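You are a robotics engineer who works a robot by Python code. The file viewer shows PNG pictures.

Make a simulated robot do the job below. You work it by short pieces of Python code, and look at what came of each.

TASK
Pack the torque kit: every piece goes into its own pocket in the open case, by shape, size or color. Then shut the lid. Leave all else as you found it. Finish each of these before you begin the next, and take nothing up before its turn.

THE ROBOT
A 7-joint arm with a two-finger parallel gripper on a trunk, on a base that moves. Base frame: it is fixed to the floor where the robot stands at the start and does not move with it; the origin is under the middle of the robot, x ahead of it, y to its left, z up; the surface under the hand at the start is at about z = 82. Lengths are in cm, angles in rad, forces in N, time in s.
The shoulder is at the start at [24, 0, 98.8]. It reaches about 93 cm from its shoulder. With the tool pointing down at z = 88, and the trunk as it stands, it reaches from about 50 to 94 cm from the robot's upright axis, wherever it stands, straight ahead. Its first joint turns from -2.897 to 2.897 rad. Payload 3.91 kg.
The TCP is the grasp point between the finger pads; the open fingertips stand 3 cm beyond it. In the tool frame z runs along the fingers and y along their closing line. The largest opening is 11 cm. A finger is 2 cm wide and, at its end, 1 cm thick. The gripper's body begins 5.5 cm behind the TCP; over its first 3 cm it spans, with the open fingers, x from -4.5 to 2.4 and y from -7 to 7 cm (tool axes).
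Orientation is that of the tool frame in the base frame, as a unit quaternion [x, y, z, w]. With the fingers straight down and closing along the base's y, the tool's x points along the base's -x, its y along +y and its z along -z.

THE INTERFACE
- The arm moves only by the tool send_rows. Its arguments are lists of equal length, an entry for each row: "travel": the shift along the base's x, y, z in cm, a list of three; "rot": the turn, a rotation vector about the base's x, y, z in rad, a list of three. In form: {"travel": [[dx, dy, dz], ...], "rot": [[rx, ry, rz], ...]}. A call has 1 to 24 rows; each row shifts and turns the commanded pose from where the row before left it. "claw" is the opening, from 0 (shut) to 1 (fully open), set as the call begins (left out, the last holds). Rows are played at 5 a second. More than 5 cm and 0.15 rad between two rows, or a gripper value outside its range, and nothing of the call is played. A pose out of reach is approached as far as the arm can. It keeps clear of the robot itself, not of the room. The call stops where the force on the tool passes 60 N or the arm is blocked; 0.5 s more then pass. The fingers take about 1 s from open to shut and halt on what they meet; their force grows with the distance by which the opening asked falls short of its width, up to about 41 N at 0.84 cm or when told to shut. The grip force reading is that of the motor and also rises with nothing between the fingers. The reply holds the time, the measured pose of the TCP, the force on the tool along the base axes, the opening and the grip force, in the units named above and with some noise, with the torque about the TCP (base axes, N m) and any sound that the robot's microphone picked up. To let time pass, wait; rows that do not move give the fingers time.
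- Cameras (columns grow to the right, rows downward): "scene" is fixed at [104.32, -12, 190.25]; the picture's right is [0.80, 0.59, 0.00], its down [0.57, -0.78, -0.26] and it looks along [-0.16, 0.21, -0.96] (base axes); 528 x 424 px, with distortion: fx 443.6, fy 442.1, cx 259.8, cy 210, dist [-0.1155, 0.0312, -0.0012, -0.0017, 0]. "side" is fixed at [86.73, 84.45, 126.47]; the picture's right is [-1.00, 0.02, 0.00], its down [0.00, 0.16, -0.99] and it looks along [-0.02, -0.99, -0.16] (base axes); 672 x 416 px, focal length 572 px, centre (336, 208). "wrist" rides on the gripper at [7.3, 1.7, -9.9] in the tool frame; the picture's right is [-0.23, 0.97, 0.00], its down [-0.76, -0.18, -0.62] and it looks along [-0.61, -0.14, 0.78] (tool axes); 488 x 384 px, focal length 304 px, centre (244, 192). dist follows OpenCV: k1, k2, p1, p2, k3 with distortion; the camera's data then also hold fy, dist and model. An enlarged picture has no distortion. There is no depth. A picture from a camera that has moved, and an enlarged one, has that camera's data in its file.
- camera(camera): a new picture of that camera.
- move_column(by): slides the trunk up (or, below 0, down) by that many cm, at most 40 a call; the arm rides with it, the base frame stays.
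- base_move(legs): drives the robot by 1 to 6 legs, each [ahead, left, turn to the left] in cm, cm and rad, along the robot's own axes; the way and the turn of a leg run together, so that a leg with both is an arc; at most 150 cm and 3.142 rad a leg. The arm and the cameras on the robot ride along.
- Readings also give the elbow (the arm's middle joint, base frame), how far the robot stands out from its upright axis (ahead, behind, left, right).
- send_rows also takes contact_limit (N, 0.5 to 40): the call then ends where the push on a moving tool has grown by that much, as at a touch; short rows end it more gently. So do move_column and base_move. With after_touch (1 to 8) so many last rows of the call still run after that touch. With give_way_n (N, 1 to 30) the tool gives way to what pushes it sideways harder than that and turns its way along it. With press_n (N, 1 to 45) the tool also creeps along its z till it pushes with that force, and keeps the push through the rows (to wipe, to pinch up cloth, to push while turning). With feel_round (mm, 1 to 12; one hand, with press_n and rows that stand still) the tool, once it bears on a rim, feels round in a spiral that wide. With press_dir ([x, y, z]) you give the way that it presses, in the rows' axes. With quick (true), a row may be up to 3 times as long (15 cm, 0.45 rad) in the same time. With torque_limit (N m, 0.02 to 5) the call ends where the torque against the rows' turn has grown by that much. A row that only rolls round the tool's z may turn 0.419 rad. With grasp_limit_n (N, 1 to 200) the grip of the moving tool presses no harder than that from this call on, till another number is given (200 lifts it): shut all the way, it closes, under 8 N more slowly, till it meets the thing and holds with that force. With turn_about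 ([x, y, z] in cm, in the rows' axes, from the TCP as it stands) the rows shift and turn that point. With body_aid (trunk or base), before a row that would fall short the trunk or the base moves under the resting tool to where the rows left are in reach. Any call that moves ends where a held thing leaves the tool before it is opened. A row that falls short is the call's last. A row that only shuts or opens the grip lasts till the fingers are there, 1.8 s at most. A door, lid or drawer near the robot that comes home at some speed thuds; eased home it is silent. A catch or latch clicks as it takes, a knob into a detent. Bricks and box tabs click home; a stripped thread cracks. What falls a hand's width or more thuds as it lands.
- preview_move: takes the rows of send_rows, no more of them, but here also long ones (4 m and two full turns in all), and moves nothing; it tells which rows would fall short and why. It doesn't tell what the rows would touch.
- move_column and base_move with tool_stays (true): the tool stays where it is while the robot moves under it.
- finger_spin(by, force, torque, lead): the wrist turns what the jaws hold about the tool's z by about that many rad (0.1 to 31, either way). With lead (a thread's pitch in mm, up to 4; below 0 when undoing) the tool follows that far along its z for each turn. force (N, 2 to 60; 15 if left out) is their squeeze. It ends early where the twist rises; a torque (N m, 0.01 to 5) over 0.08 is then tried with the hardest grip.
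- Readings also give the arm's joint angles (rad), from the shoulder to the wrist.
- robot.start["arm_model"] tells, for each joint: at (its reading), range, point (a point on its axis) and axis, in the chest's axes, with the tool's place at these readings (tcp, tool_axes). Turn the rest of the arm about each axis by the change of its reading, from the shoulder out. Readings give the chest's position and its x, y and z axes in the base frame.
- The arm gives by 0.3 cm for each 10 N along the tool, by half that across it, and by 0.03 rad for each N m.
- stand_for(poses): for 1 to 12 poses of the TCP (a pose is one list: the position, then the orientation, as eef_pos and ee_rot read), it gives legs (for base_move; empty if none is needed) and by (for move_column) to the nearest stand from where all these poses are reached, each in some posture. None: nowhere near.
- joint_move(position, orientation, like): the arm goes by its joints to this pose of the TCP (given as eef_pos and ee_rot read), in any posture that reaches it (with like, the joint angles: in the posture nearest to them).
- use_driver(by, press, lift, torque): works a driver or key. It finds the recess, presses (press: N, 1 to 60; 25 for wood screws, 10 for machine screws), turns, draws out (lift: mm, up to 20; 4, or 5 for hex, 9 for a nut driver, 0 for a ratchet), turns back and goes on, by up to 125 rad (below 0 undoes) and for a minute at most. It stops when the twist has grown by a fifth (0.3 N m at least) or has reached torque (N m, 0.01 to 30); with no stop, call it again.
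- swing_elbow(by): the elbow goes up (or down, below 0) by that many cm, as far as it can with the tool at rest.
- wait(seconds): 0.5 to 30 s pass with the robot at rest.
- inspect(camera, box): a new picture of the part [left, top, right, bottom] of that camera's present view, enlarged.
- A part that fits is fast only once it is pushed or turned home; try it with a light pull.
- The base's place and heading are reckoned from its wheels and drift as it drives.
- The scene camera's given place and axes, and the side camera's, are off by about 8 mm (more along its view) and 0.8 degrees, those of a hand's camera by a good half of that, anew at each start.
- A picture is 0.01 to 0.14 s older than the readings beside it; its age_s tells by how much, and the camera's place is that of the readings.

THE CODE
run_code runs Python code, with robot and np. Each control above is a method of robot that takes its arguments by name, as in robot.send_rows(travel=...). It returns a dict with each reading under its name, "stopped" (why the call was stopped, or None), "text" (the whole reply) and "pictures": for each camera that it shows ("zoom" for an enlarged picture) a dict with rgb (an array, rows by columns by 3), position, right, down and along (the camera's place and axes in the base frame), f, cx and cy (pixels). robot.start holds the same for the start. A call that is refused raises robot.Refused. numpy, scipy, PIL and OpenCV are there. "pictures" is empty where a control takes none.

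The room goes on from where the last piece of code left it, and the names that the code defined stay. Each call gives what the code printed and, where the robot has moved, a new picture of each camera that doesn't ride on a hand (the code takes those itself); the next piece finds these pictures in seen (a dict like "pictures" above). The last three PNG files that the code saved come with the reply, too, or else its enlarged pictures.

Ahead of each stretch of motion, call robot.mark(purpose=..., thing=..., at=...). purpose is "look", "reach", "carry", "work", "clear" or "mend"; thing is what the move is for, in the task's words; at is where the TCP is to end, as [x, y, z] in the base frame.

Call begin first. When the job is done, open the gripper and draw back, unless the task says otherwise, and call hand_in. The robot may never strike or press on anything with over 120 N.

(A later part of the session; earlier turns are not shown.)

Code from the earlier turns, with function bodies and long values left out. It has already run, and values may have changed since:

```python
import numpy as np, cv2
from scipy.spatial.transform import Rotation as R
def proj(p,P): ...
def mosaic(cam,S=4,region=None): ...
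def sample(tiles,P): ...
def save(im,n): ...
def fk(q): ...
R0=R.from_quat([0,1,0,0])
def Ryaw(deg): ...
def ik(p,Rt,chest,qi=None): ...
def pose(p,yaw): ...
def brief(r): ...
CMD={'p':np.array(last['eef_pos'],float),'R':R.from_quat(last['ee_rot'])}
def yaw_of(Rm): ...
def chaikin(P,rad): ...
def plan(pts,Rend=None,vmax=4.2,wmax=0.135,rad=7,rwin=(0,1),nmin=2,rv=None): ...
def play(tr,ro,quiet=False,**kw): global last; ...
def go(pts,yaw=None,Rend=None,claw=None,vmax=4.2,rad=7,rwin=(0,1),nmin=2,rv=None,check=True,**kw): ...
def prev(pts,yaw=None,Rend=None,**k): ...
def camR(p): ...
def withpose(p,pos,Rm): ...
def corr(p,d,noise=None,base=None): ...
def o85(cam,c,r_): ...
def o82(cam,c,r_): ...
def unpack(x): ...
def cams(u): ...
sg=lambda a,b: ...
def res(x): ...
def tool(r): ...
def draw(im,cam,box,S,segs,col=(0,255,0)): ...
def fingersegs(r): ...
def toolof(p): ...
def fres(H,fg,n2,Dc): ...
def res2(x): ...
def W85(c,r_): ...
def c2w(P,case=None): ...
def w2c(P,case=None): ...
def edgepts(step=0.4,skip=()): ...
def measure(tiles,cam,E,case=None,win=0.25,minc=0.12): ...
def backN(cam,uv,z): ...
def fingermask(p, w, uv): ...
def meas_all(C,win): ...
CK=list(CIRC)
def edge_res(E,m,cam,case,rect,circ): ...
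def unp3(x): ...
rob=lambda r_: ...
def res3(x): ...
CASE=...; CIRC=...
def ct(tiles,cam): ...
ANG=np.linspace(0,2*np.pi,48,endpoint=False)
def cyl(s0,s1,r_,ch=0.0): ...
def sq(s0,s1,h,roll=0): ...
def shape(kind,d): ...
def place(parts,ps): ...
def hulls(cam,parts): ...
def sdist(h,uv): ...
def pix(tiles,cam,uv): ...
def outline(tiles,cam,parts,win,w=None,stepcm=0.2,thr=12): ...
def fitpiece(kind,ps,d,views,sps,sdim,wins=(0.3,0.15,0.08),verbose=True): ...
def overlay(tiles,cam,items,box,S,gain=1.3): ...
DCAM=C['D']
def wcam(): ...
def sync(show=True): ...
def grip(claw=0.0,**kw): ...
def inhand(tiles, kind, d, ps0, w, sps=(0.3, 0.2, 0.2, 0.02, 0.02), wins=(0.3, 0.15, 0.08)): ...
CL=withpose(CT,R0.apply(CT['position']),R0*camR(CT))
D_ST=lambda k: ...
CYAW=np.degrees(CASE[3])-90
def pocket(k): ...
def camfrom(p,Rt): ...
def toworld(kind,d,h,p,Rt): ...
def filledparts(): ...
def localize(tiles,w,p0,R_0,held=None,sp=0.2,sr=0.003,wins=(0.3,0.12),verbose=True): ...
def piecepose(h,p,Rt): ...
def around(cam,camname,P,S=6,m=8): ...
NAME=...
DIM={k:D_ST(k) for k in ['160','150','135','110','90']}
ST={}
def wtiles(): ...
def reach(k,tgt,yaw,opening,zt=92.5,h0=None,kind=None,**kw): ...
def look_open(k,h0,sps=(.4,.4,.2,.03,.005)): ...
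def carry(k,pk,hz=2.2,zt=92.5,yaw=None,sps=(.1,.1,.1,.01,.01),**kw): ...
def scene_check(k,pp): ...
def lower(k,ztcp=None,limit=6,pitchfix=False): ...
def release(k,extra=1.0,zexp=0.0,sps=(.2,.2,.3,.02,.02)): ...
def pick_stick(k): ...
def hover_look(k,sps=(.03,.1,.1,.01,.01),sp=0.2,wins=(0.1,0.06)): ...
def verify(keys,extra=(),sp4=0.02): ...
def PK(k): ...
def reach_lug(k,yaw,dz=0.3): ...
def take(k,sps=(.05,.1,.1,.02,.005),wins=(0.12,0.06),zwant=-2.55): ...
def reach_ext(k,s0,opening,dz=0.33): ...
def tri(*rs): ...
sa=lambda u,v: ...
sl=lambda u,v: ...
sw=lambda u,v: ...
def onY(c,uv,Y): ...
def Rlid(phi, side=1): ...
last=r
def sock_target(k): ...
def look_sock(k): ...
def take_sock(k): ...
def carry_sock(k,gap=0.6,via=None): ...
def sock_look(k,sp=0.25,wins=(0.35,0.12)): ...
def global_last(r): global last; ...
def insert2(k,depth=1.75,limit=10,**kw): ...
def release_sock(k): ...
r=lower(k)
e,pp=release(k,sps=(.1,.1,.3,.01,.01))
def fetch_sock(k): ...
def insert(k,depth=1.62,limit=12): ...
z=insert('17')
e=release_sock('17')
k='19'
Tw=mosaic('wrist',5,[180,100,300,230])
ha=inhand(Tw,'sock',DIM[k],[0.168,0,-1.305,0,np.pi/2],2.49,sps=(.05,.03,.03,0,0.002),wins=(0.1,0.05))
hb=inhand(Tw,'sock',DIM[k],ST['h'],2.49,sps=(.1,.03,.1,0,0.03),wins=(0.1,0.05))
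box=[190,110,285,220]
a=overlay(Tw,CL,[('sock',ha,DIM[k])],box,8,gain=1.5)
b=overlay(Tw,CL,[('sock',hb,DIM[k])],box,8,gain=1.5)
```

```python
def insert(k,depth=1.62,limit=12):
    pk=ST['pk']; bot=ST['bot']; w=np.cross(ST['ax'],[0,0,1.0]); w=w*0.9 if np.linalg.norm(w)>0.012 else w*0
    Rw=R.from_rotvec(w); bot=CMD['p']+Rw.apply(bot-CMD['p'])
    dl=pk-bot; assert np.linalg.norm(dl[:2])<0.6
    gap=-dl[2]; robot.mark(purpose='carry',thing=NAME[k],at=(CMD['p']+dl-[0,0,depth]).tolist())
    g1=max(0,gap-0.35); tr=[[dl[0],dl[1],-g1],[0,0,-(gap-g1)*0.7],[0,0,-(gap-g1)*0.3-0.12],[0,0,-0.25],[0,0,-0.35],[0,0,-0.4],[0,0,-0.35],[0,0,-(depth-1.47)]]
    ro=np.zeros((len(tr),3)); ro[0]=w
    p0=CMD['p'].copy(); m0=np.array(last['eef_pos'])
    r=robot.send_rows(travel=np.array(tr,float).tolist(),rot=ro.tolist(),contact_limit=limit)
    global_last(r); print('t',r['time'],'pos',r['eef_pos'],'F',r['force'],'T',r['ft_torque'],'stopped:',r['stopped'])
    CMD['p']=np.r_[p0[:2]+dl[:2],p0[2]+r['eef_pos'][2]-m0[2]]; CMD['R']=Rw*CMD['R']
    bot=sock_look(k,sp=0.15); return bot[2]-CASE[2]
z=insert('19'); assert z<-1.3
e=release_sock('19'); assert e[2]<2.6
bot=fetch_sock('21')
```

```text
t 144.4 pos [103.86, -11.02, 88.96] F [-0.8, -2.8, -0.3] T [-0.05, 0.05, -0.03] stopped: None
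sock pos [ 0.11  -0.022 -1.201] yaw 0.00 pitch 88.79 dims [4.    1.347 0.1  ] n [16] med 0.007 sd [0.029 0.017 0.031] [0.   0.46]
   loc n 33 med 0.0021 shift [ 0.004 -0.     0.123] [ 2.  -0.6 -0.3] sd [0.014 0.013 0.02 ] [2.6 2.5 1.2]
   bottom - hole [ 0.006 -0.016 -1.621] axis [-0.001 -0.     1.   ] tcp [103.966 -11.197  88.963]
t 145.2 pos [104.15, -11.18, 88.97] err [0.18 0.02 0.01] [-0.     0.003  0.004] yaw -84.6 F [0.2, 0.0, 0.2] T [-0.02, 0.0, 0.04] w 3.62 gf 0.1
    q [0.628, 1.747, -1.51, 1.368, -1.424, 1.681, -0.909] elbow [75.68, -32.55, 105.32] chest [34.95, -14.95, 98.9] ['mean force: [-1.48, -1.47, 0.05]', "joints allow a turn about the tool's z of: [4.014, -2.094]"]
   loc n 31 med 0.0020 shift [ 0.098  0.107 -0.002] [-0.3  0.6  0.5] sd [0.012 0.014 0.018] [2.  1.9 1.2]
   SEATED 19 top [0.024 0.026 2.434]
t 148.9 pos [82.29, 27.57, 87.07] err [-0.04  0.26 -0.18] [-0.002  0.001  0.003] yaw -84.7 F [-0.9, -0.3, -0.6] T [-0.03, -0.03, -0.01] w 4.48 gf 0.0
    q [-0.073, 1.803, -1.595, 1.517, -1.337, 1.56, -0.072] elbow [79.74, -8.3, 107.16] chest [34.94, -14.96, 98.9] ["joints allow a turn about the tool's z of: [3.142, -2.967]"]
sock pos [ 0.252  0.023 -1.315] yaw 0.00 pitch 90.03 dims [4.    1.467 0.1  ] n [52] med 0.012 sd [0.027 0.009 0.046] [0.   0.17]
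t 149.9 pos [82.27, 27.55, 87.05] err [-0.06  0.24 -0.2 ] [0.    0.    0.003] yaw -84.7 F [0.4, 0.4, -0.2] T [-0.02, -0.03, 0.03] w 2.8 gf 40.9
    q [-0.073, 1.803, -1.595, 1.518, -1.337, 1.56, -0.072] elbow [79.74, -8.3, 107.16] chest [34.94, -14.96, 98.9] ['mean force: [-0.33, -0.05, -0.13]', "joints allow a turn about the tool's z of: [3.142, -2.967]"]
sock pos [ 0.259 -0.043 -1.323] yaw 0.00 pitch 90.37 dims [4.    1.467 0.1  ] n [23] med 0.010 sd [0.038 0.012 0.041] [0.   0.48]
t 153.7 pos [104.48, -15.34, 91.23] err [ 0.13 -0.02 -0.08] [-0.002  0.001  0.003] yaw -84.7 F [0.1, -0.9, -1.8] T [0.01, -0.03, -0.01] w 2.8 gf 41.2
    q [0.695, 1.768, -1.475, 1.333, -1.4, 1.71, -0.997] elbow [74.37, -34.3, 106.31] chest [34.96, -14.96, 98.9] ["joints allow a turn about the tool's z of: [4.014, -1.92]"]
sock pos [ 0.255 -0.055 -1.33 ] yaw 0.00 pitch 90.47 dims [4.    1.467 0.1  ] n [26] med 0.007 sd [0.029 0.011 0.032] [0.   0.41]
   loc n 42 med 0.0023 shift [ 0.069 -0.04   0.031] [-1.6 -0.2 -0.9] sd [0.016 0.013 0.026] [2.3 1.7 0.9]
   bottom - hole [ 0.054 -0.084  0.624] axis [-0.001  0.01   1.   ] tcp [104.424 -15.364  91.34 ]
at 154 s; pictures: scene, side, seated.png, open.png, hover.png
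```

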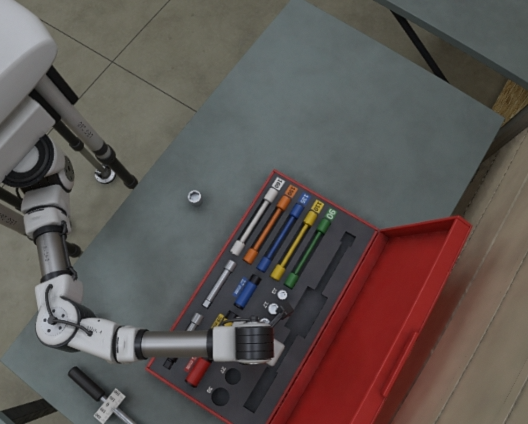

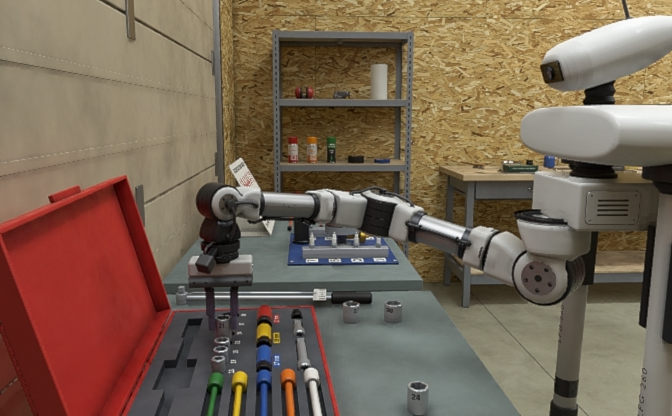

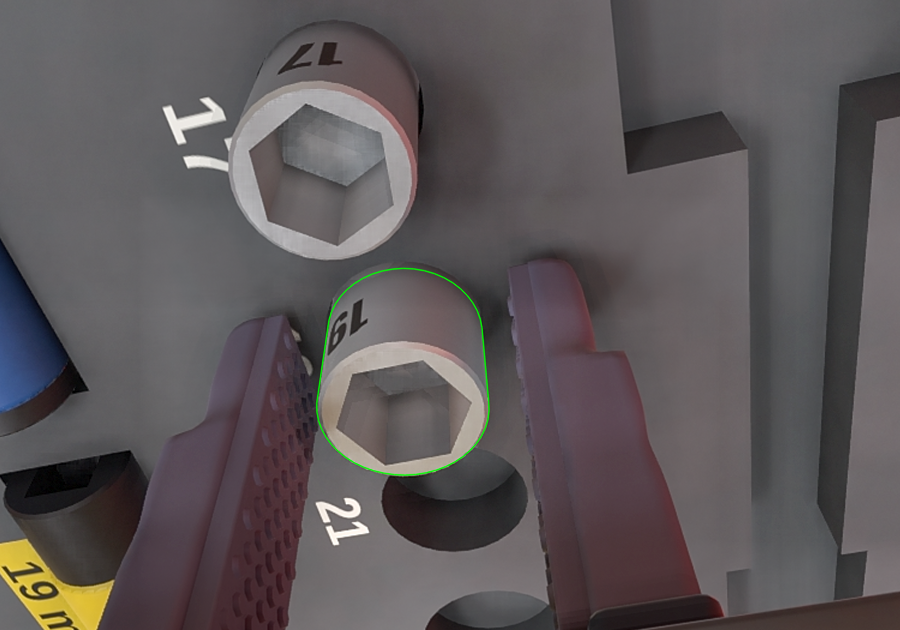

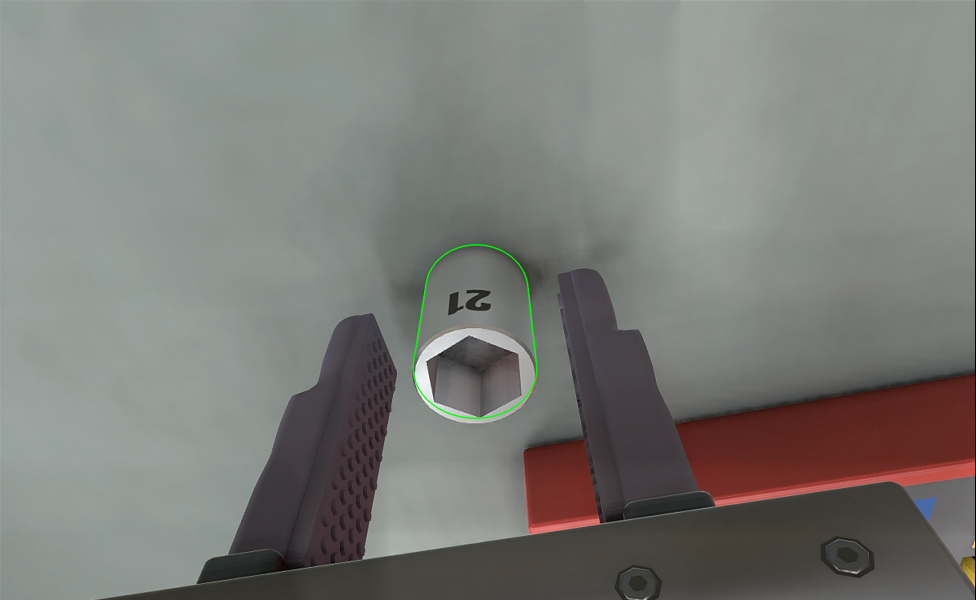

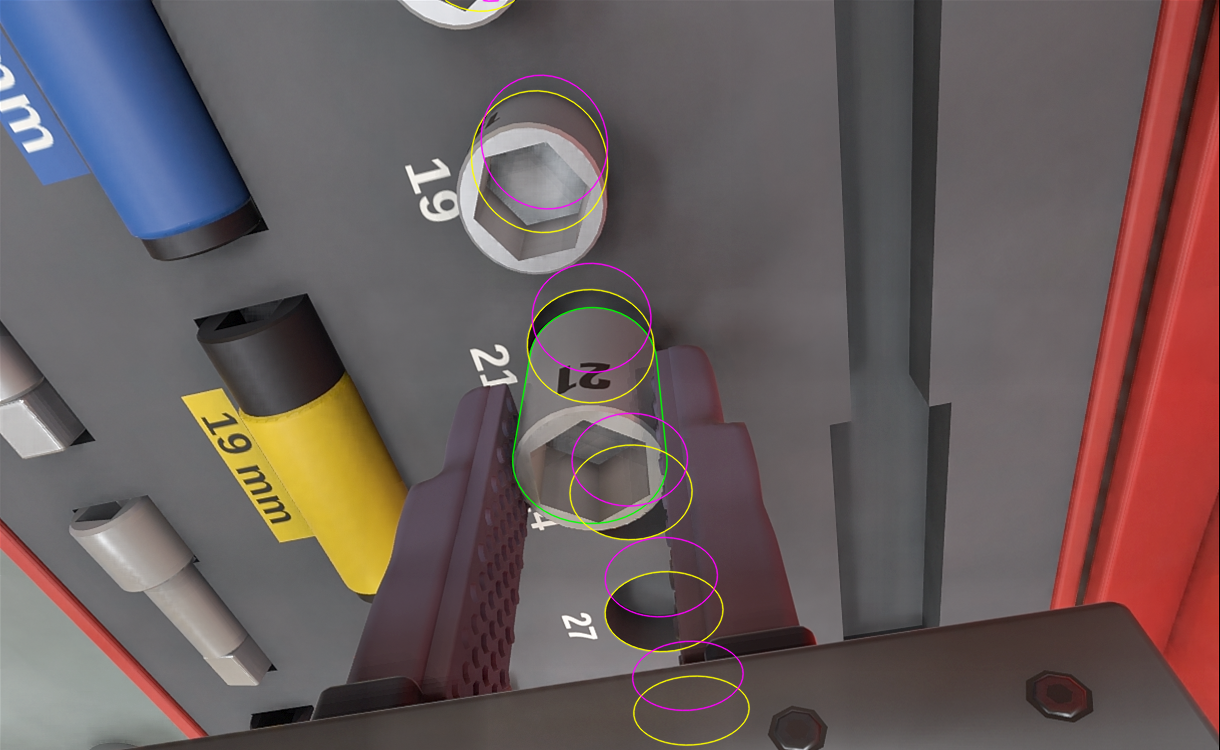

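```python
k='21'; Tw=mosaic('wrist',5,[180,100,300,230])
ha=inhand(Tw,'sock',DIM[k],[0.33,-0.03,-1.17,0,np.pi/2-0.01],2.8,sps=(.1,.03,.1,0,0.015),wins=(0.07,0.05))
box=[190,110,285,220]
a=overlay(Tw,CL,[('sock',ST['h'],DIM[k])],box,7,gain=1.5); b=overlay(Tw,CL,[('sock',ha,DIM[k])],box,7,gain=1.5)
save(np.concatenate([a,b],1),'a.png')
```

```text
sock pos [ 0.276 -0.016 -1.078] yaw 0.00 pitch 88.52 dims [4.    1.467 0.1  ] n [34] med 0.004 sd [0.05  0.012 0.046] [0.   0.59]
at 154 s; pictures: a.png
```

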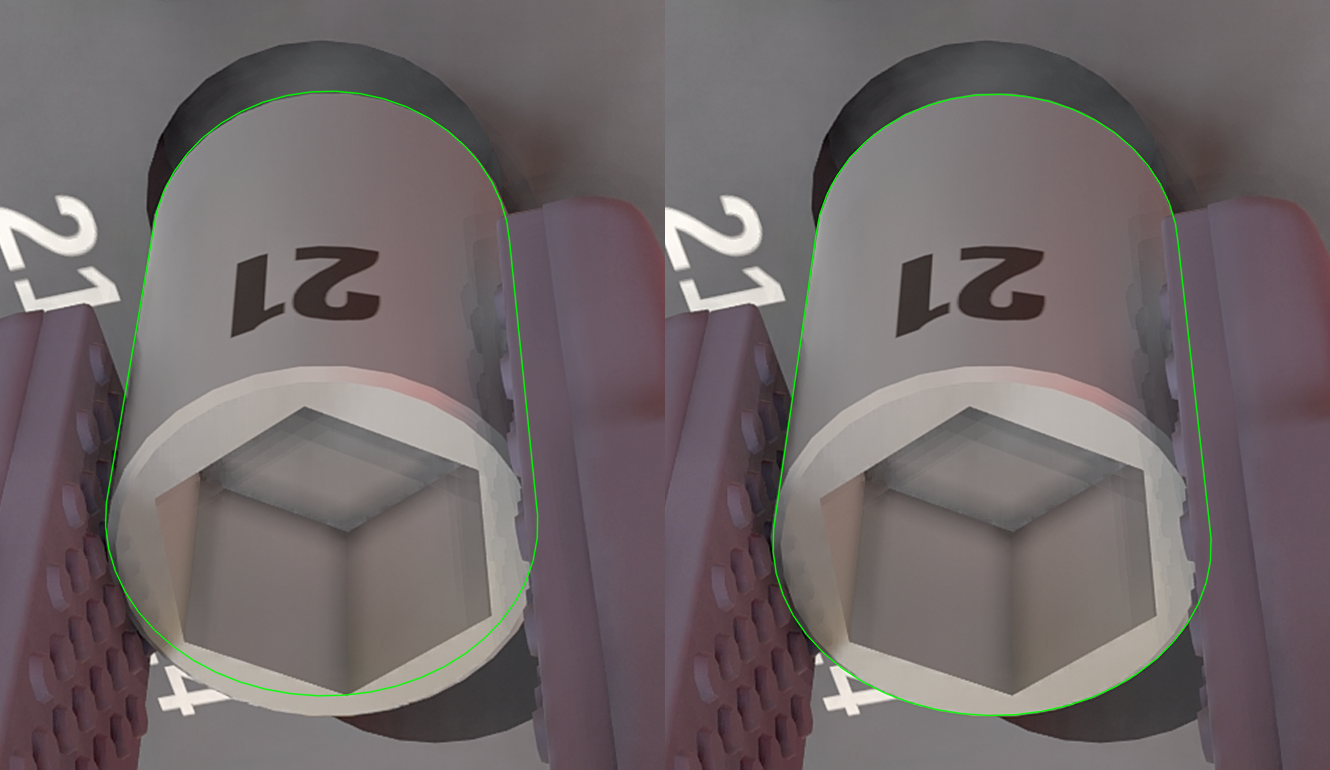

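```python
pL,RL=CMD['p'].copy(),CMD['R']; cam=camfrom(pL,RL)
top=pL+RL.apply(R0.inv().apply(ha[:3]))
Td=around(DCAM,'side',[top+[2,0,1],top-[2,0,5]])
for d0 in ([4.0,1.467,0.1],[4.1,1.47,0.08]):
    ps,d=fitpiece('sock',np.r_[top,0,np.pi/2],d0,[(Tw,cam,2.8)],[.2,.05,.04,0,0],np.array([.3,.03,.03]),wins=(0.12,0.07,0.05))
    print(w2c(ps[:3])-w2c(PK('21')))
uv=proj(DCAM,top); box=[uv[0]-20,uv[1]-12,uv[0]+20,uv[1]+38]
a=overlay(Td,DCAM,[('sock',ps,d)],box,16,gain=1.6); b=overlay(Tw,cam,[('sock',ps,d)],[190,115,285,215],8,gain=1.5)
save(np.concatenate([a[:800],b[:800]],1),'a.png')
```

```text
sock pos [104.416 -15.621  90.256] yaw 0.00 pitch 90.00 dims [4.12  1.473 0.102] n [33] med 0.003 sd [0.013 0.031 0.035] [0. 0.]
[ 0.077 -0.042  4.87 ]
sock pos [104.416 -15.614  90.251] yaw 0.00 pitch 90.00 dims [4.092 1.471 0.088] n [33] med 0.003 sd [0.013 0.031 0.035] [0. 0.]
[ 0.078 -0.036  4.865]
at 154 s; pictures: a.png
```

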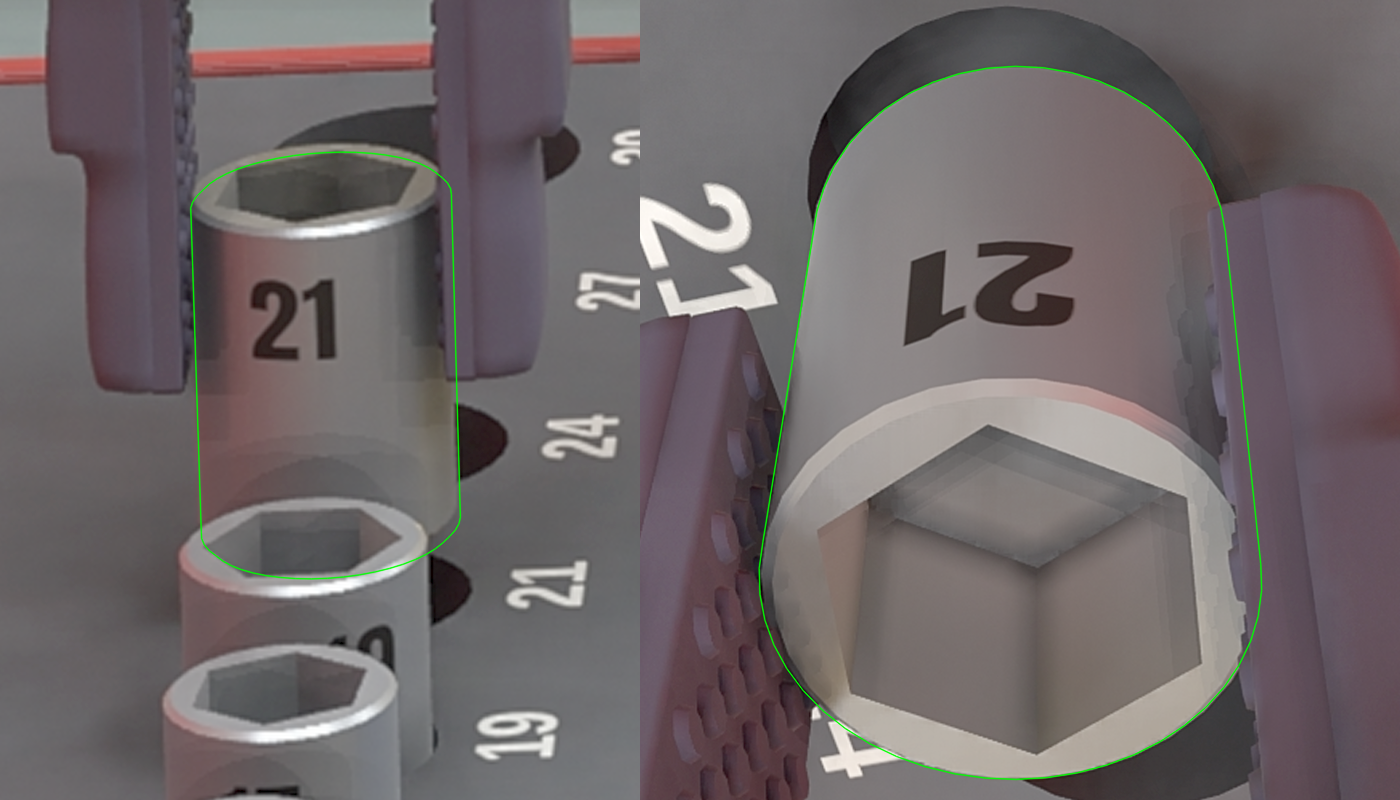

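```python
_shape=shape
def shape(kind,d):
    if kind=='sock':
        L,r_,ch=d; return [np.concatenate([np.stack([np.full(48,s_),rr*np.cos(ANG),rr*np.sin(ANG)],1) for s_,rr in [(-L,r_),(-ch,r_),(0,r_-ch)]])]
    return _shape(kind,d)
def sock_look(k,sp=0.25,wins=(0.35,0.12)):
    pk=ST['pk']; w=last['gripper_width']
    Tw=wtiles(); Tz=mosaic('wrist',4,[180,100,302,230]); h=inhand(Tz,'sock',DIM[k],ST['h'],w,sps=(.05,.03,.04,0,0.004),wins=(0.07,0.05)); ST['h']=h
    pL,RL=localize(Tw,w,CMD['p'],CMD['R'],('sock',DIM[k],h),sp=sp,sr=0.005,wins=wins); CMD['p']=pL.copy(); CMD['R']=RL
    ax=RL.apply(R0.inv().apply(R.from_euler('ZY',[h[3],-h[4]]).apply([1,0,0]))); top=pL+RL.apply(R0.inv().apply(h[:3])); bot=top-4*ax
    ST['bot']=bot; ST['ax']=ax; ST['Tw']=Tw
    print('   bottom - hole',w2c(bot)-w2c(pk),'axis',ax,'tcp',pL)
    box=[130,70,350,260]; S=5; im=overlay(Tw,CL,[('sock',h,DIM[k])],box,S); cam=camfrom(pL,RL)
    for kk in CK:
        P=c2w(np.stack([CIRC[kk][0]+CIRC[kk][2]*np.cos(ANG),CIRC[kk][1]+CIRC[kk][2]*np.sin(ANG),np.zeros(48)],1))
        if ((P-cam['position'])@cam['along']).min()>2: cv2.polylines(im,[(((proj(cam,P)-box[:2])*S-0.5)*16).round().astype(np.int32)],True,(255,255,0),1,cv2.LINE_AA,4)
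    save(im,'hover.png'); return bot
def look_sock(k):
    Tz=mosaic('wrist',4,[180,100,302,230]); z=85.98-0.5*(last['eef_pos'][2]+CMD['p'][2])
    h=inhand(Tz,'sock',DIM[k],[0,0,z,0,np.pi/2],last['gripper_width'],sps=(.4,.4,.06,0,0.002),wins=(0.35,0.15,0.06)); ST['h']=h
    save(overlay(Tz,CL,[('sock',h,DIM[k])],[180,100,302,230],5),'open.png'); return h
def take_sock(k):
    h=ST['h'].copy(); d=CMD['R'].apply(R0.inv().apply([0,h[1],0])) if abs(h[1])>0.15 else np.zeros(3)
    robot.mark(purpose='reach',thing=NAME[k],at=(CMD['p']+d).tolist())
    r=play([d,[0,0,0],[0,0,0],[0,0,0]],np.zeros((4,3)),claw=0.0) if d.any() else grip(0)
    h[1]=0; Tz=mosaic('wrist',4,[180,100,302,230]); ST['h']=inhand(Tz,'sock',DIM[k],h,r['gripper_width'],sps=(.1,.03,.05,0,0.004),wins=(0.12,0.06)); return r
ST['h']=np.array([0.24,-0.01,-1.08,0,np.pi/2]); bot=sock_look('21',sp=0.05,wins=(0.12,0.1))
assert np.linalg.norm(w2c(bot)[:2]-w2c(PK('21'))[:2]-[0.078,-0.04])<0.06
z=insert('21'); assert z<-1.3
e=release_sock('21'); assert e[2]<2.6
bot=fetch_sock('24')
```

```text
sock pos [ 0.228 -0.025 -1.06 ] yaw 0.00 pitch 89.92 dims [4.    1.467 0.1  ] n [31] med 0.003 sd [0.021 0.011 0.026] [0.   0.21]
   loc n 42 med 0.0018 shift [ 0.001  0.    -0.003] [-0.3 -0.  -0.1] sd [0.015 0.013 0.023] [2.1 1.6 0.8]
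   bottom - hole [ 0.084 -0.019  0.891] axis [-0.     0.001  1.   ] tcp [104.425 -15.364  91.337]
t 155.5 pos [104.3, -15.27, 88.79] F [3.2, -2.7, 2.6] T [-0.04, -0.13, 0.03] stopped: None
sock pos [ 0.216 -0.014 -1.051] yaw 0.00 pitch 89.86 dims [4.    1.467 0.1  ] n [19] med 0.007 sd [0.025 0.016 0.029] [0.   0.22]
   loc n 24 med 0.0015 shift [-0.046  0.001 -0.094] [-1.5 -0.6 -0.4] sd [0.019 0.031 0.029] [2.9 3.4 1.5]
   bottom - hole [-0.032  0.013 -1.634] axis [-0.001  0.001  1.   ] tcp [104.293 -15.352  88.803]
t 157.1 pos [104.3, -15.26, 88.79] err [ 0.01  0.09 -0.01] [0.001 0.001 0.004] yaw -84.7 F [-0.3, 0.3, -0.3] T [-0.02, 0.0, -0.02] w 3.87 gf 0.0
    q [0.705, 1.737, -1.499, 1.367, -1.424, 1.674, -0.984] elbow [74.42, -34.92, 105.09] chest [34.95, -14.95, 98.9] ['mean force: [0.24, -0.32, 0.08]', "joints allow a turn about the tool's z of: [4.189, -1.92]"]
   loc n 24 med 0.0014 shift [ 0.     0.003 -0.012] [0.1 0.  0.2] sd [0.014 0.028 0.026] [2.3 2.4 1.3]
   SEATED 21 top [-0.017  0.076  2.41 ]
t 160.4 pos [71.4, 3.31, 87.12] err [-0.13 -0.02 -0.13] [0.003 0.    0.001] yaw -84.8 F [0.5, -0.3, 0.0] T [-0.02, -0.01, 0.03] w 4.86 gf 0.1
    q [0.641, 1.833, -1.386, 2.381, -1.26, 1.504, 0.098] elbow [74.87, -32.51, 108.81] chest [34.95, -14.95, 98.88] ["joints allow a turn about the tool's z of: [2.967, -3.142]"]
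sock pos [ 0.199  0.157 -1.198] yaw 0.00 pitch 90.00 dims [4.    1.636 0.1  ] n [65] med 0.011 sd [0.023 0.007 0.028] [0.   0.11]
t 161.3 pos [71.67, 3.45, 87.05] err [-0.01  0.11 -0.2 ] [0.003 0.    0.003] yaw -84.7 F [0.1, 0.4, 0.5] T [-0.01, -0.06, -0.01] w 3.1 gf 40.4
    q [0.641, 1.831, -1.388, 2.375, -1.262, 1.506, 0.091] elbow [74.87, -32.51, 108.81] chest [34.95, -14.95, 98.88] ['mean force: [0.06, -0.01, -0.15]', "joints allow a turn about the tool's z of: [2.967, -3.142]"]
sock pos [ 0.213 -0.02  -1.179] yaw 0.00 pitch 89.99 dims [4.    1.636 0.1  ] n [35] med 0.010 sd [0.026 0.012 0.03 ] [0.   0.22]
t 164.8 pos [104.76, -19.77, 91.04] err [ 0.02  0.16 -0.13] [0.004 0.002 0.003] yaw -84.7 F [-0.3, -0.3, -1.3] T [-0.02, 0.02, -0.01] w 3.1 gf 41.1
    q [0.757, 1.742, -1.459, 1.316, -1.429, 1.719, -1.08] elbow [72.88, -36.52, 105.6] chest [34.94, -14.85, 99.16] ["joints allow a turn about the tool's z of: [4.189, -1.92]"]
sock pos [ 0.196 -0.024 -1.158] yaw 0.00 pitch 89.91 dims [4.    1.636 0.1  ] n [34] med 0.004 sd [0.021 0.01  0.025] [0.   0.21]
   loc n 51 med 0.0018 shift [-0.016  0.091 -0.138] [ 0.1  0.3 -1.3] sd [0.018 0.018 0.028] [2.7 1.8 1. ]
   bottom - hole [-0.014  0.115  0.483] axis [ 0.    -0.002  1.   ] tcp [104.727 -19.837  91.027]
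at 165 s; pictures: scene, side, seated.png, open.png, hover.png
```

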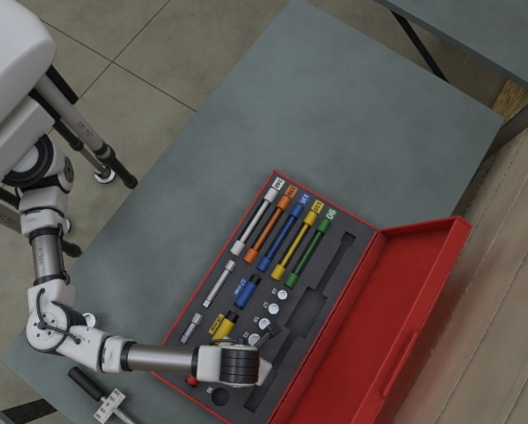

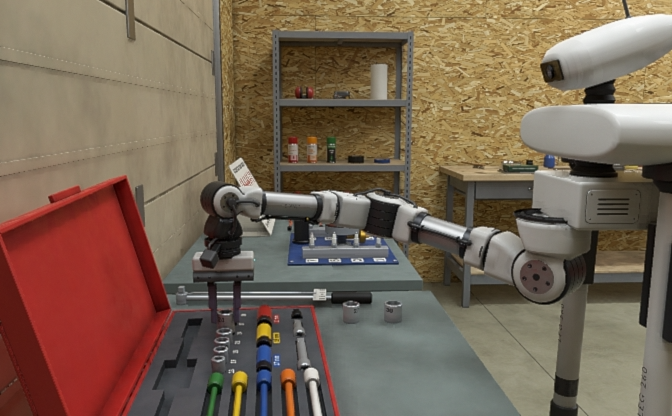

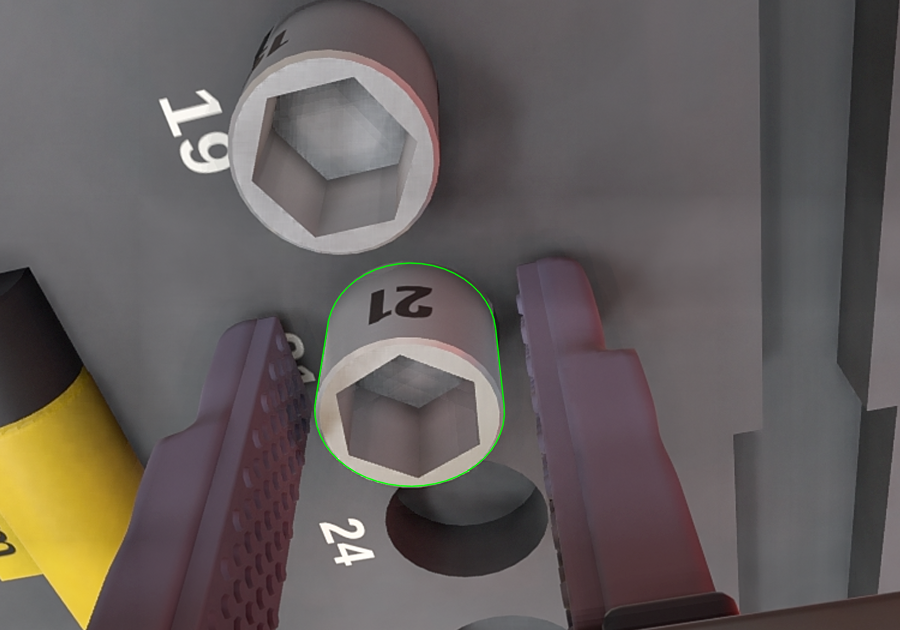

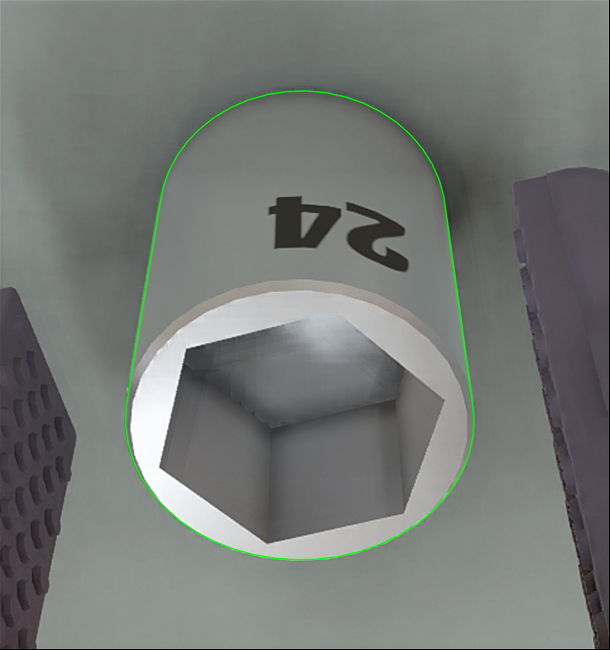

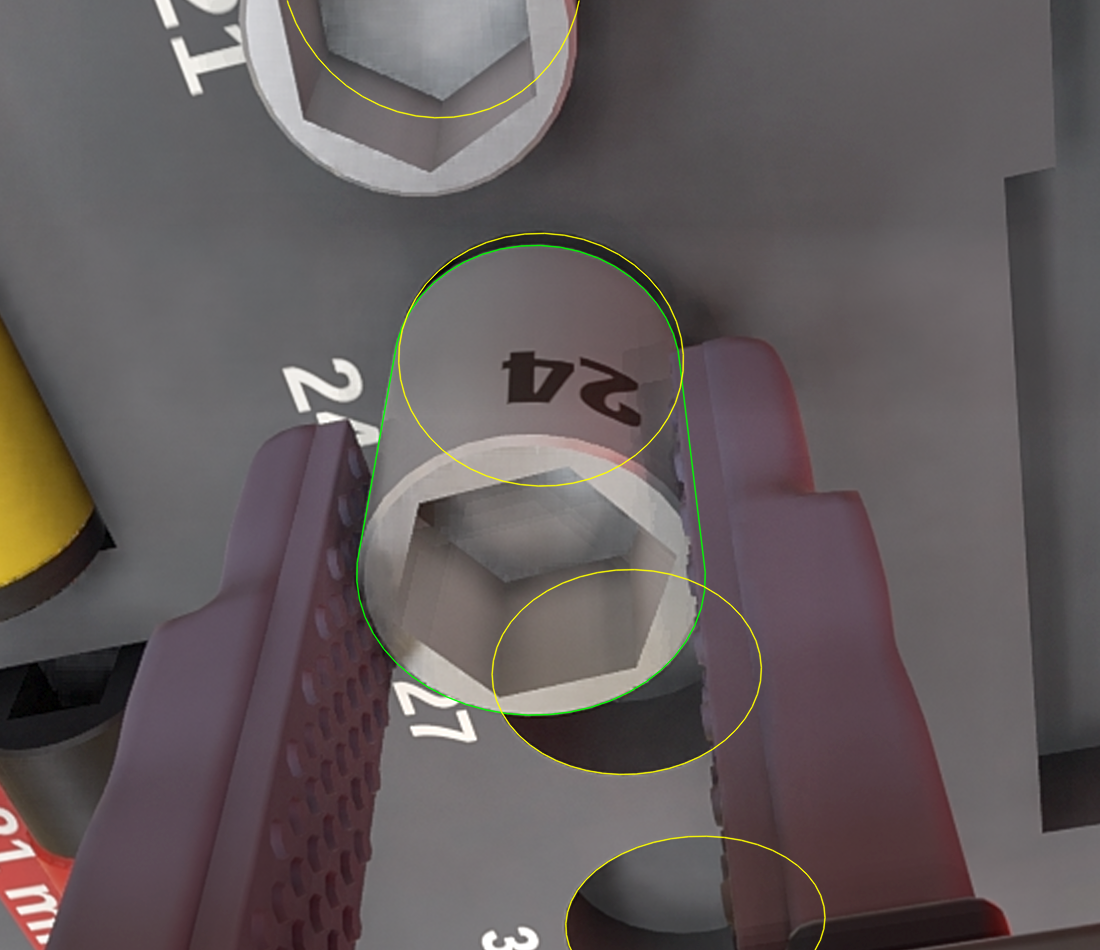

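```python
z=insert('24'); assert z<-1.3
e=release_sock('24'); assert e[2]<2.6
bot=fetch_sock('27')
```

```text
t 166.7 pos [104.74, -20.02, 89.05] F [0.5, -0.2, -1.4] T [0.01, 0.0, -0.04] stopped: None
sock pos [ 0.193 -0.019 -1.155] yaw 0.00 pitch 89.89 dims [4.    1.636 0.1  ] n [20] med 0.004 sd [0.025 0.016 0.028] [0.   0.22]
   loc n 28 med 0.0015 shift [-0.004 -0.057 -0.041] [0.1 0.3 0.1] sd [0.019 0.018 0.034] [3.7 3.9 1.6]
   bottom - hole [-0.006 -0.051 -1.545] axis [ 0.001 -0.002  1.   ] tcp [104.746 -20.007  88.996]
t 167.5 pos [104.74, -20.03, 89.06] err [-0.01 -0.02  0.06] [0.004 0.001 0.004] yaw -84.7 F [-0.4, 0.1, 0.6] T [0.01, -0.03, 0.02] w 4.19 gf 0.0
    q [0.766, 1.717, -1.478, 1.332, -1.449, 1.691, -1.077] elbow [72.86, -37.1, 104.7] chest [34.93, -14.86, 99.16] ['mean force: [0.05, -0.03, -1.05]', "joints allow a turn about the tool's z of: [4.189, -1.92]"]
   loc n 31 med 0.0018 shift [ 0.003 -0.025 -0.   ] [ 0.4 -0.3 -0. ] sd [0.015 0.015 0.024] [2.5 2.7 1.3]
   SEATED 24 top [ 0.01  -0.002  2.426]
t 170.3 pos [79.68, -35.53, 87.14] err [-0.04 -0.02 -0.11] [0.004 0.002 0.003] yaw -84.7 F [0.6, 0.2, 1.1] T [-0.01, -0.01, -0.01] w 5.2 gf 0.0
    q [1.623, 1.74, -1.417, 2.117, -1.344, 1.609, -1.147] elbow [47.02, -50.22, 105.64] chest [34.86, -14.8, 98.77] ["joints allow a turn about the tool's z of: [2.094, -1.745]"]
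sock pos [ 0.099  0.104 -1.303] yaw 0.00 pitch 90.02 dims [4.    1.805 0.1  ] n [70] med 0.009 sd [0.018 0.007 0.023] [0.   0.11]
t 171.3 pos [79.73, -35.53, 87.14] err [ 0.01 -0.02 -0.11] [0.004 0.002 0.003] yaw -84.7 F [0.2, 0.7, -0.6] T [-0.01, 0.04, 0.02] w 3.43 gf 41.1
    q [1.621, 1.742, -1.419, 2.115, -1.344, 1.609, -1.147] elbow [46.7, -50.32, 105.47] chest [34.87, -14.8, 98.76] ['mean force: [0.02, 0.2, 0.41]', "joints allow a turn about the tool's z of: [2.094, -1.745]"]
sock pos [ 0.095 -0.024 -1.314] yaw 0.00 pitch 90.04 dims [4.    1.805 0.1  ] n [42] med 0.007 sd [0.022 0.01  0.026] [0.   0.22]
t 174.1 pos [105.29, -24.94, 91.03] err [ 0.09  0.   -0.27] [ 0.004 -0.001  0.003] yaw -84.7 F [0.4, -0.8, -2.6] T [-0.02, -0.01, -0.02] w 3.42 gf 41.2
    q [0.815, 1.812, -1.552, 1.253, -1.344, 1.662, -1.206] elbow [71.31, -37.77, 107.49] chest [34.88, -14.81, 98.76] ["joints allow a turn about the tool's z of: [4.363, -1.745]"]
sock pos [ 0.048 -0.019 -1.262] yaw 0.00 pitch 89.87 dims [4.    1.805 0.1  ] n [39] med 0.007 sd [0.02  0.009 0.023] [0.   0.21]
   loc n 38 med 0.0010 shift [ 0.002 -0.107 -0.206] [ 0.9 -1.  -0.9] sd [0.017 0.033 0.032] [4.1 2.2 1.6]
   bottom - hole [ 0.003 -0.047  0.445] axis [-0.001 -0.003  1.   ] tcp [105.197 -25.048  91.094]
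at 174 s; pictures: scene, side, seated.png, open.png, hover.png
```

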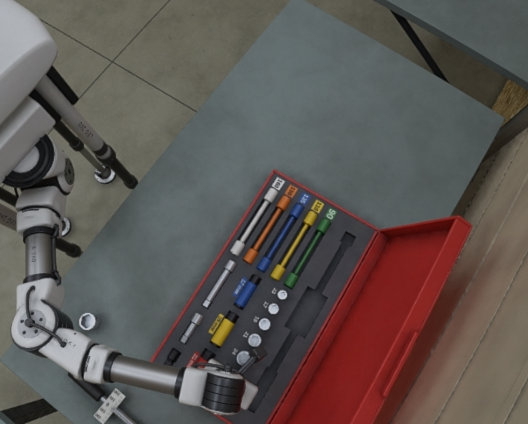

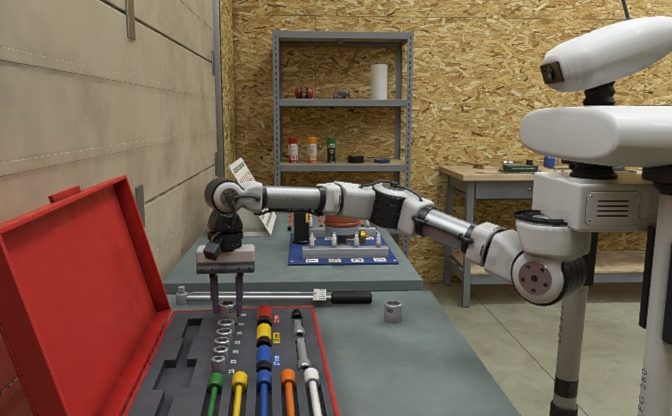

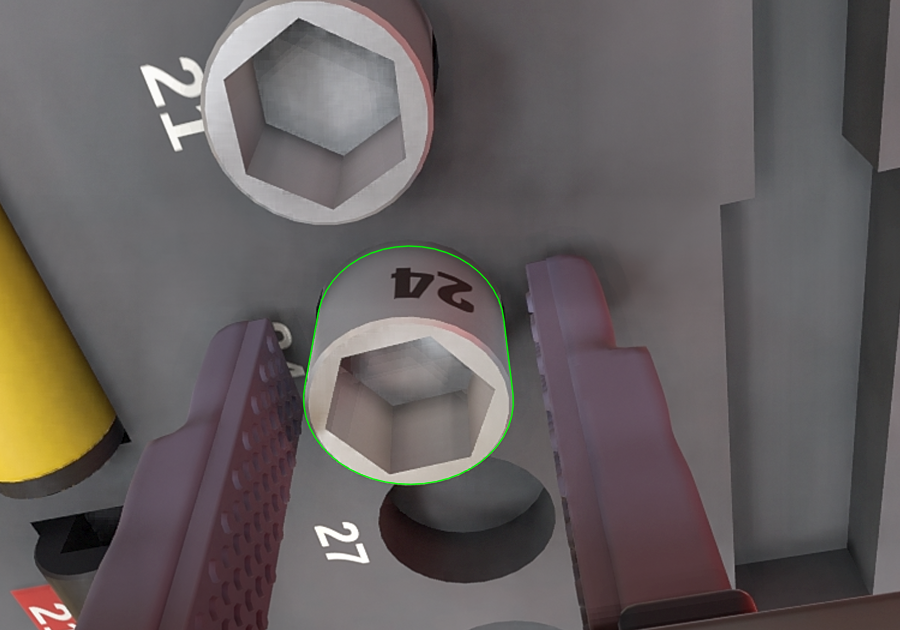

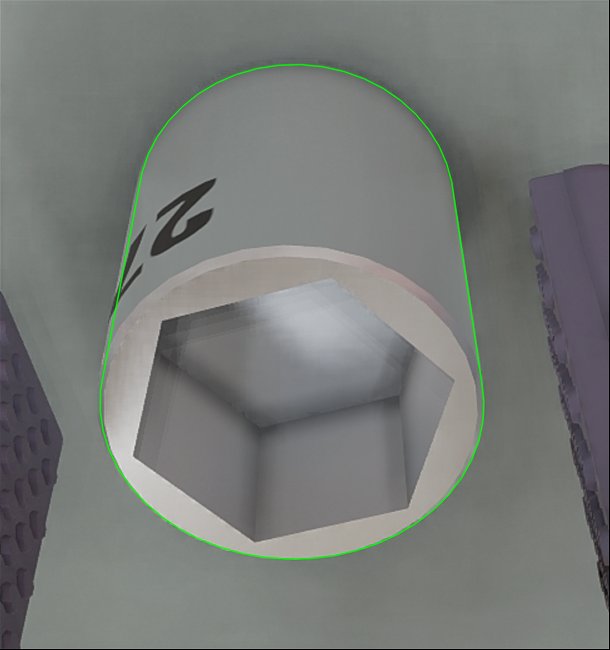

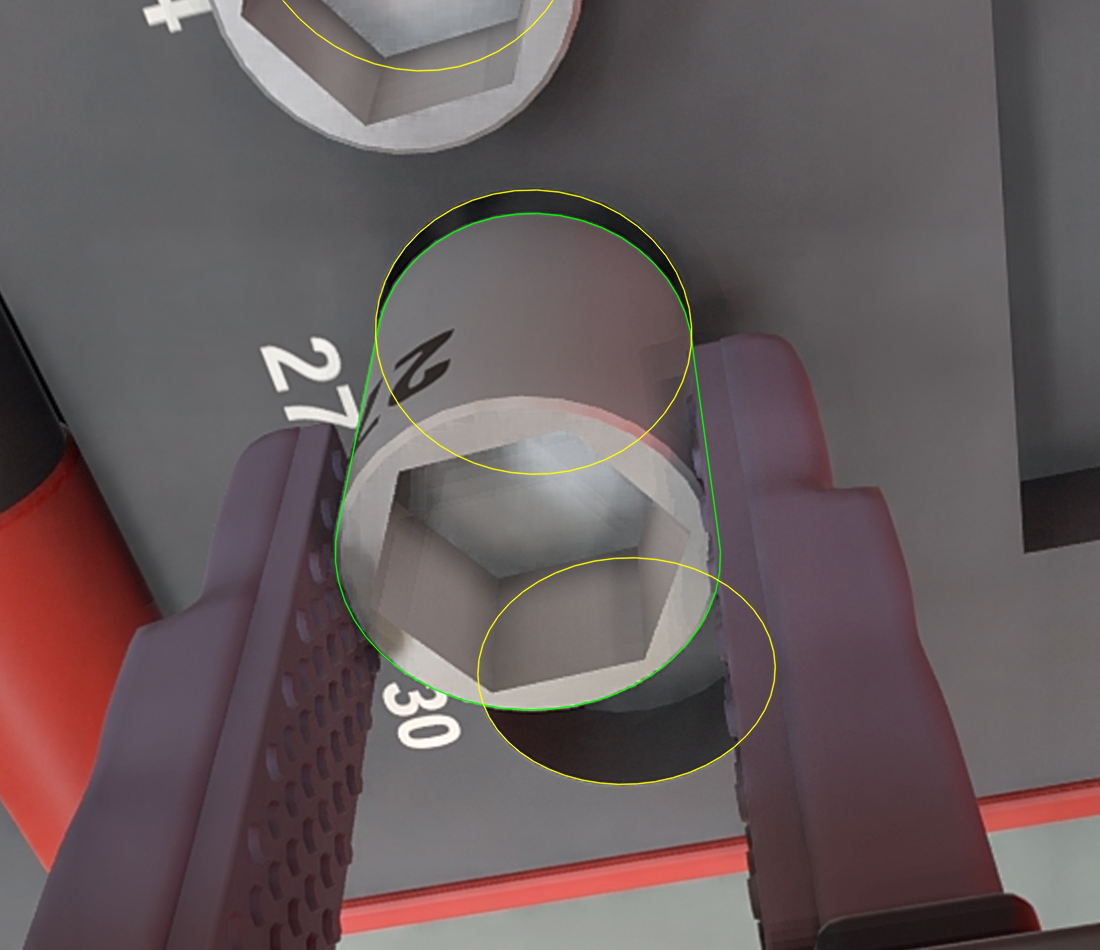

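```python
z=insert('27'); assert z<-1.3
e=release_sock('27'); assert e[2]<2.6
bot=fetch_sock('30')
```

```text
t 176.1 pos [105.15, -24.88, 89.13] F [0.7, -1.1, -1.8] T [-0.04, -0.06, 0.0] stopped: None
sock pos [ 0.076 -0.015 -1.283] yaw 0.00 pitch 89.97 dims [4.    1.805 0.1  ] n [25] med 0.008 sd [0.025 0.015 0.028] [0.   0.22]
   loc n 38 med 0.0013 shift [-0.021  0.011 -0.035] [ 0.9 -1.2 -0.8] sd [0.014 0.02  0.017] [2.4 2.  1.4]
   bottom - hole [-0.009 -0.018 -1.51 ] axis [-0.002 -0.002  1.   ] tcp [105.169 -24.991  89.159]
t 176.8 pos [105.08, -24.93, 89.14] err [-0.09  0.06 -0.02] [ 0.001 -0.001  0.007] yaw -84.6 F [-0.4, 0.2, 0.0] T [-0.02, 0.01, -0.01] w 4.55 gf 0.1
    q [0.826, 1.789, -1.567, 1.285, -1.363, 1.632, -1.19] elbow [71.4, -37.94, 106.32] chest [34.87, -14.8, 98.76] ['mean force: [0.86, -0.82, -0.4]', "joints allow a turn about the tool's z of: [4.363, -1.745]"]
   loc n 35 med 0.0014 shift [-0.138  0.042  0.003] [-0.5 -0.1 -0.1] sd [0.014 0.018 0.024] [2.4 1.8 1.4]
   SEATED 27 top [0.011 0.058 2.432]
t 180.0 pos [70.53, -35.95, 87.11] err [ 0.17 -0.07 -0.14] [0.001 0.004 0.003] yaw -84.7 F [0.0, -0.2, -0.5] T [0.01, -0.01, -0.02] w 5.63 gf 0.0
    q [1.883, 1.682, -1.337, 2.351, -1.323, 1.658, -1.166] elbow [37.27, -49.85, 103.67] chest [34.98, -14.95, 98.97] ["joints allow a turn about the tool's z of: [1.92, -1.745]"]
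sock pos [ 0.118 -0.014 -1.292] yaw 0.00 pitch 90.04 dims [4.    2.005 0.1  ] n [75] med 0.012 sd [0.017 0.007 0.021] [0.   0.11]
t 181.2 pos [70.52, -35.95, 87.15] err [ 0.16 -0.07 -0.1 ] [0.001 0.004 0.003] yaw -84.7 F [0.9, -0.3, -0.9] T [-0.03, 0.01, -0.01] w 3.87 gf 41.6
    q [1.883, 1.684, -1.337, 2.351, -1.323, 1.658, -1.166] elbow [37.27, -49.85, 103.67] chest [34.98, -14.95, 98.97] ['mean force: [0.05, -0.13, 0.03]', "joints allow a turn about the tool's z of: [1.92, -1.745]"]
sock pos [ 0.125 -0.027 -1.352] yaw 0.00 pitch 90.16 dims [4.    2.005 0.1  ] n [47] med 0.009 sd [0.022 0.01  0.024] [0.   0.22]
t 184.4 pos [106.01, -30.01, 91.19] err [ 0.34  0.17 -0.15] [0.001 0.004 0.003] yaw -84.7 F [0.8, -0.8, -1.9] T [-0.03, -0.01, -0.01] w 3.87 gf 41.0
    q [0.838, 1.805, -1.559, 1.148, -1.358, 1.679, -1.335] elbow [71.39, -38.47, 107.24] chest [34.99, -14.96, 98.96] ["joints allow a turn about the tool's z of: [4.538, -1.571]"]
sock pos [ 0.088 -0.017 -1.321] yaw 0.00 pitch 90.08 dims [4.    2.005 0.1  ] n [48] med 0.006 sd [0.019 0.009 0.021] [0.   0.21]
   loc n 32 med 0.0011 shift [ 0.237 -0.002  0.021] [-0.   0.6 -0.1] sd [0.028 0.032 0.054] [4.8 4.4 1.5]
   bottom - hole [0.242 0.008 0.653] axis [0.    0.001 1.   ] tcp [105.904 -30.179  91.36 ]
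at 184 s; pictures: scene, side, seated.png, open.png, hover.png
```

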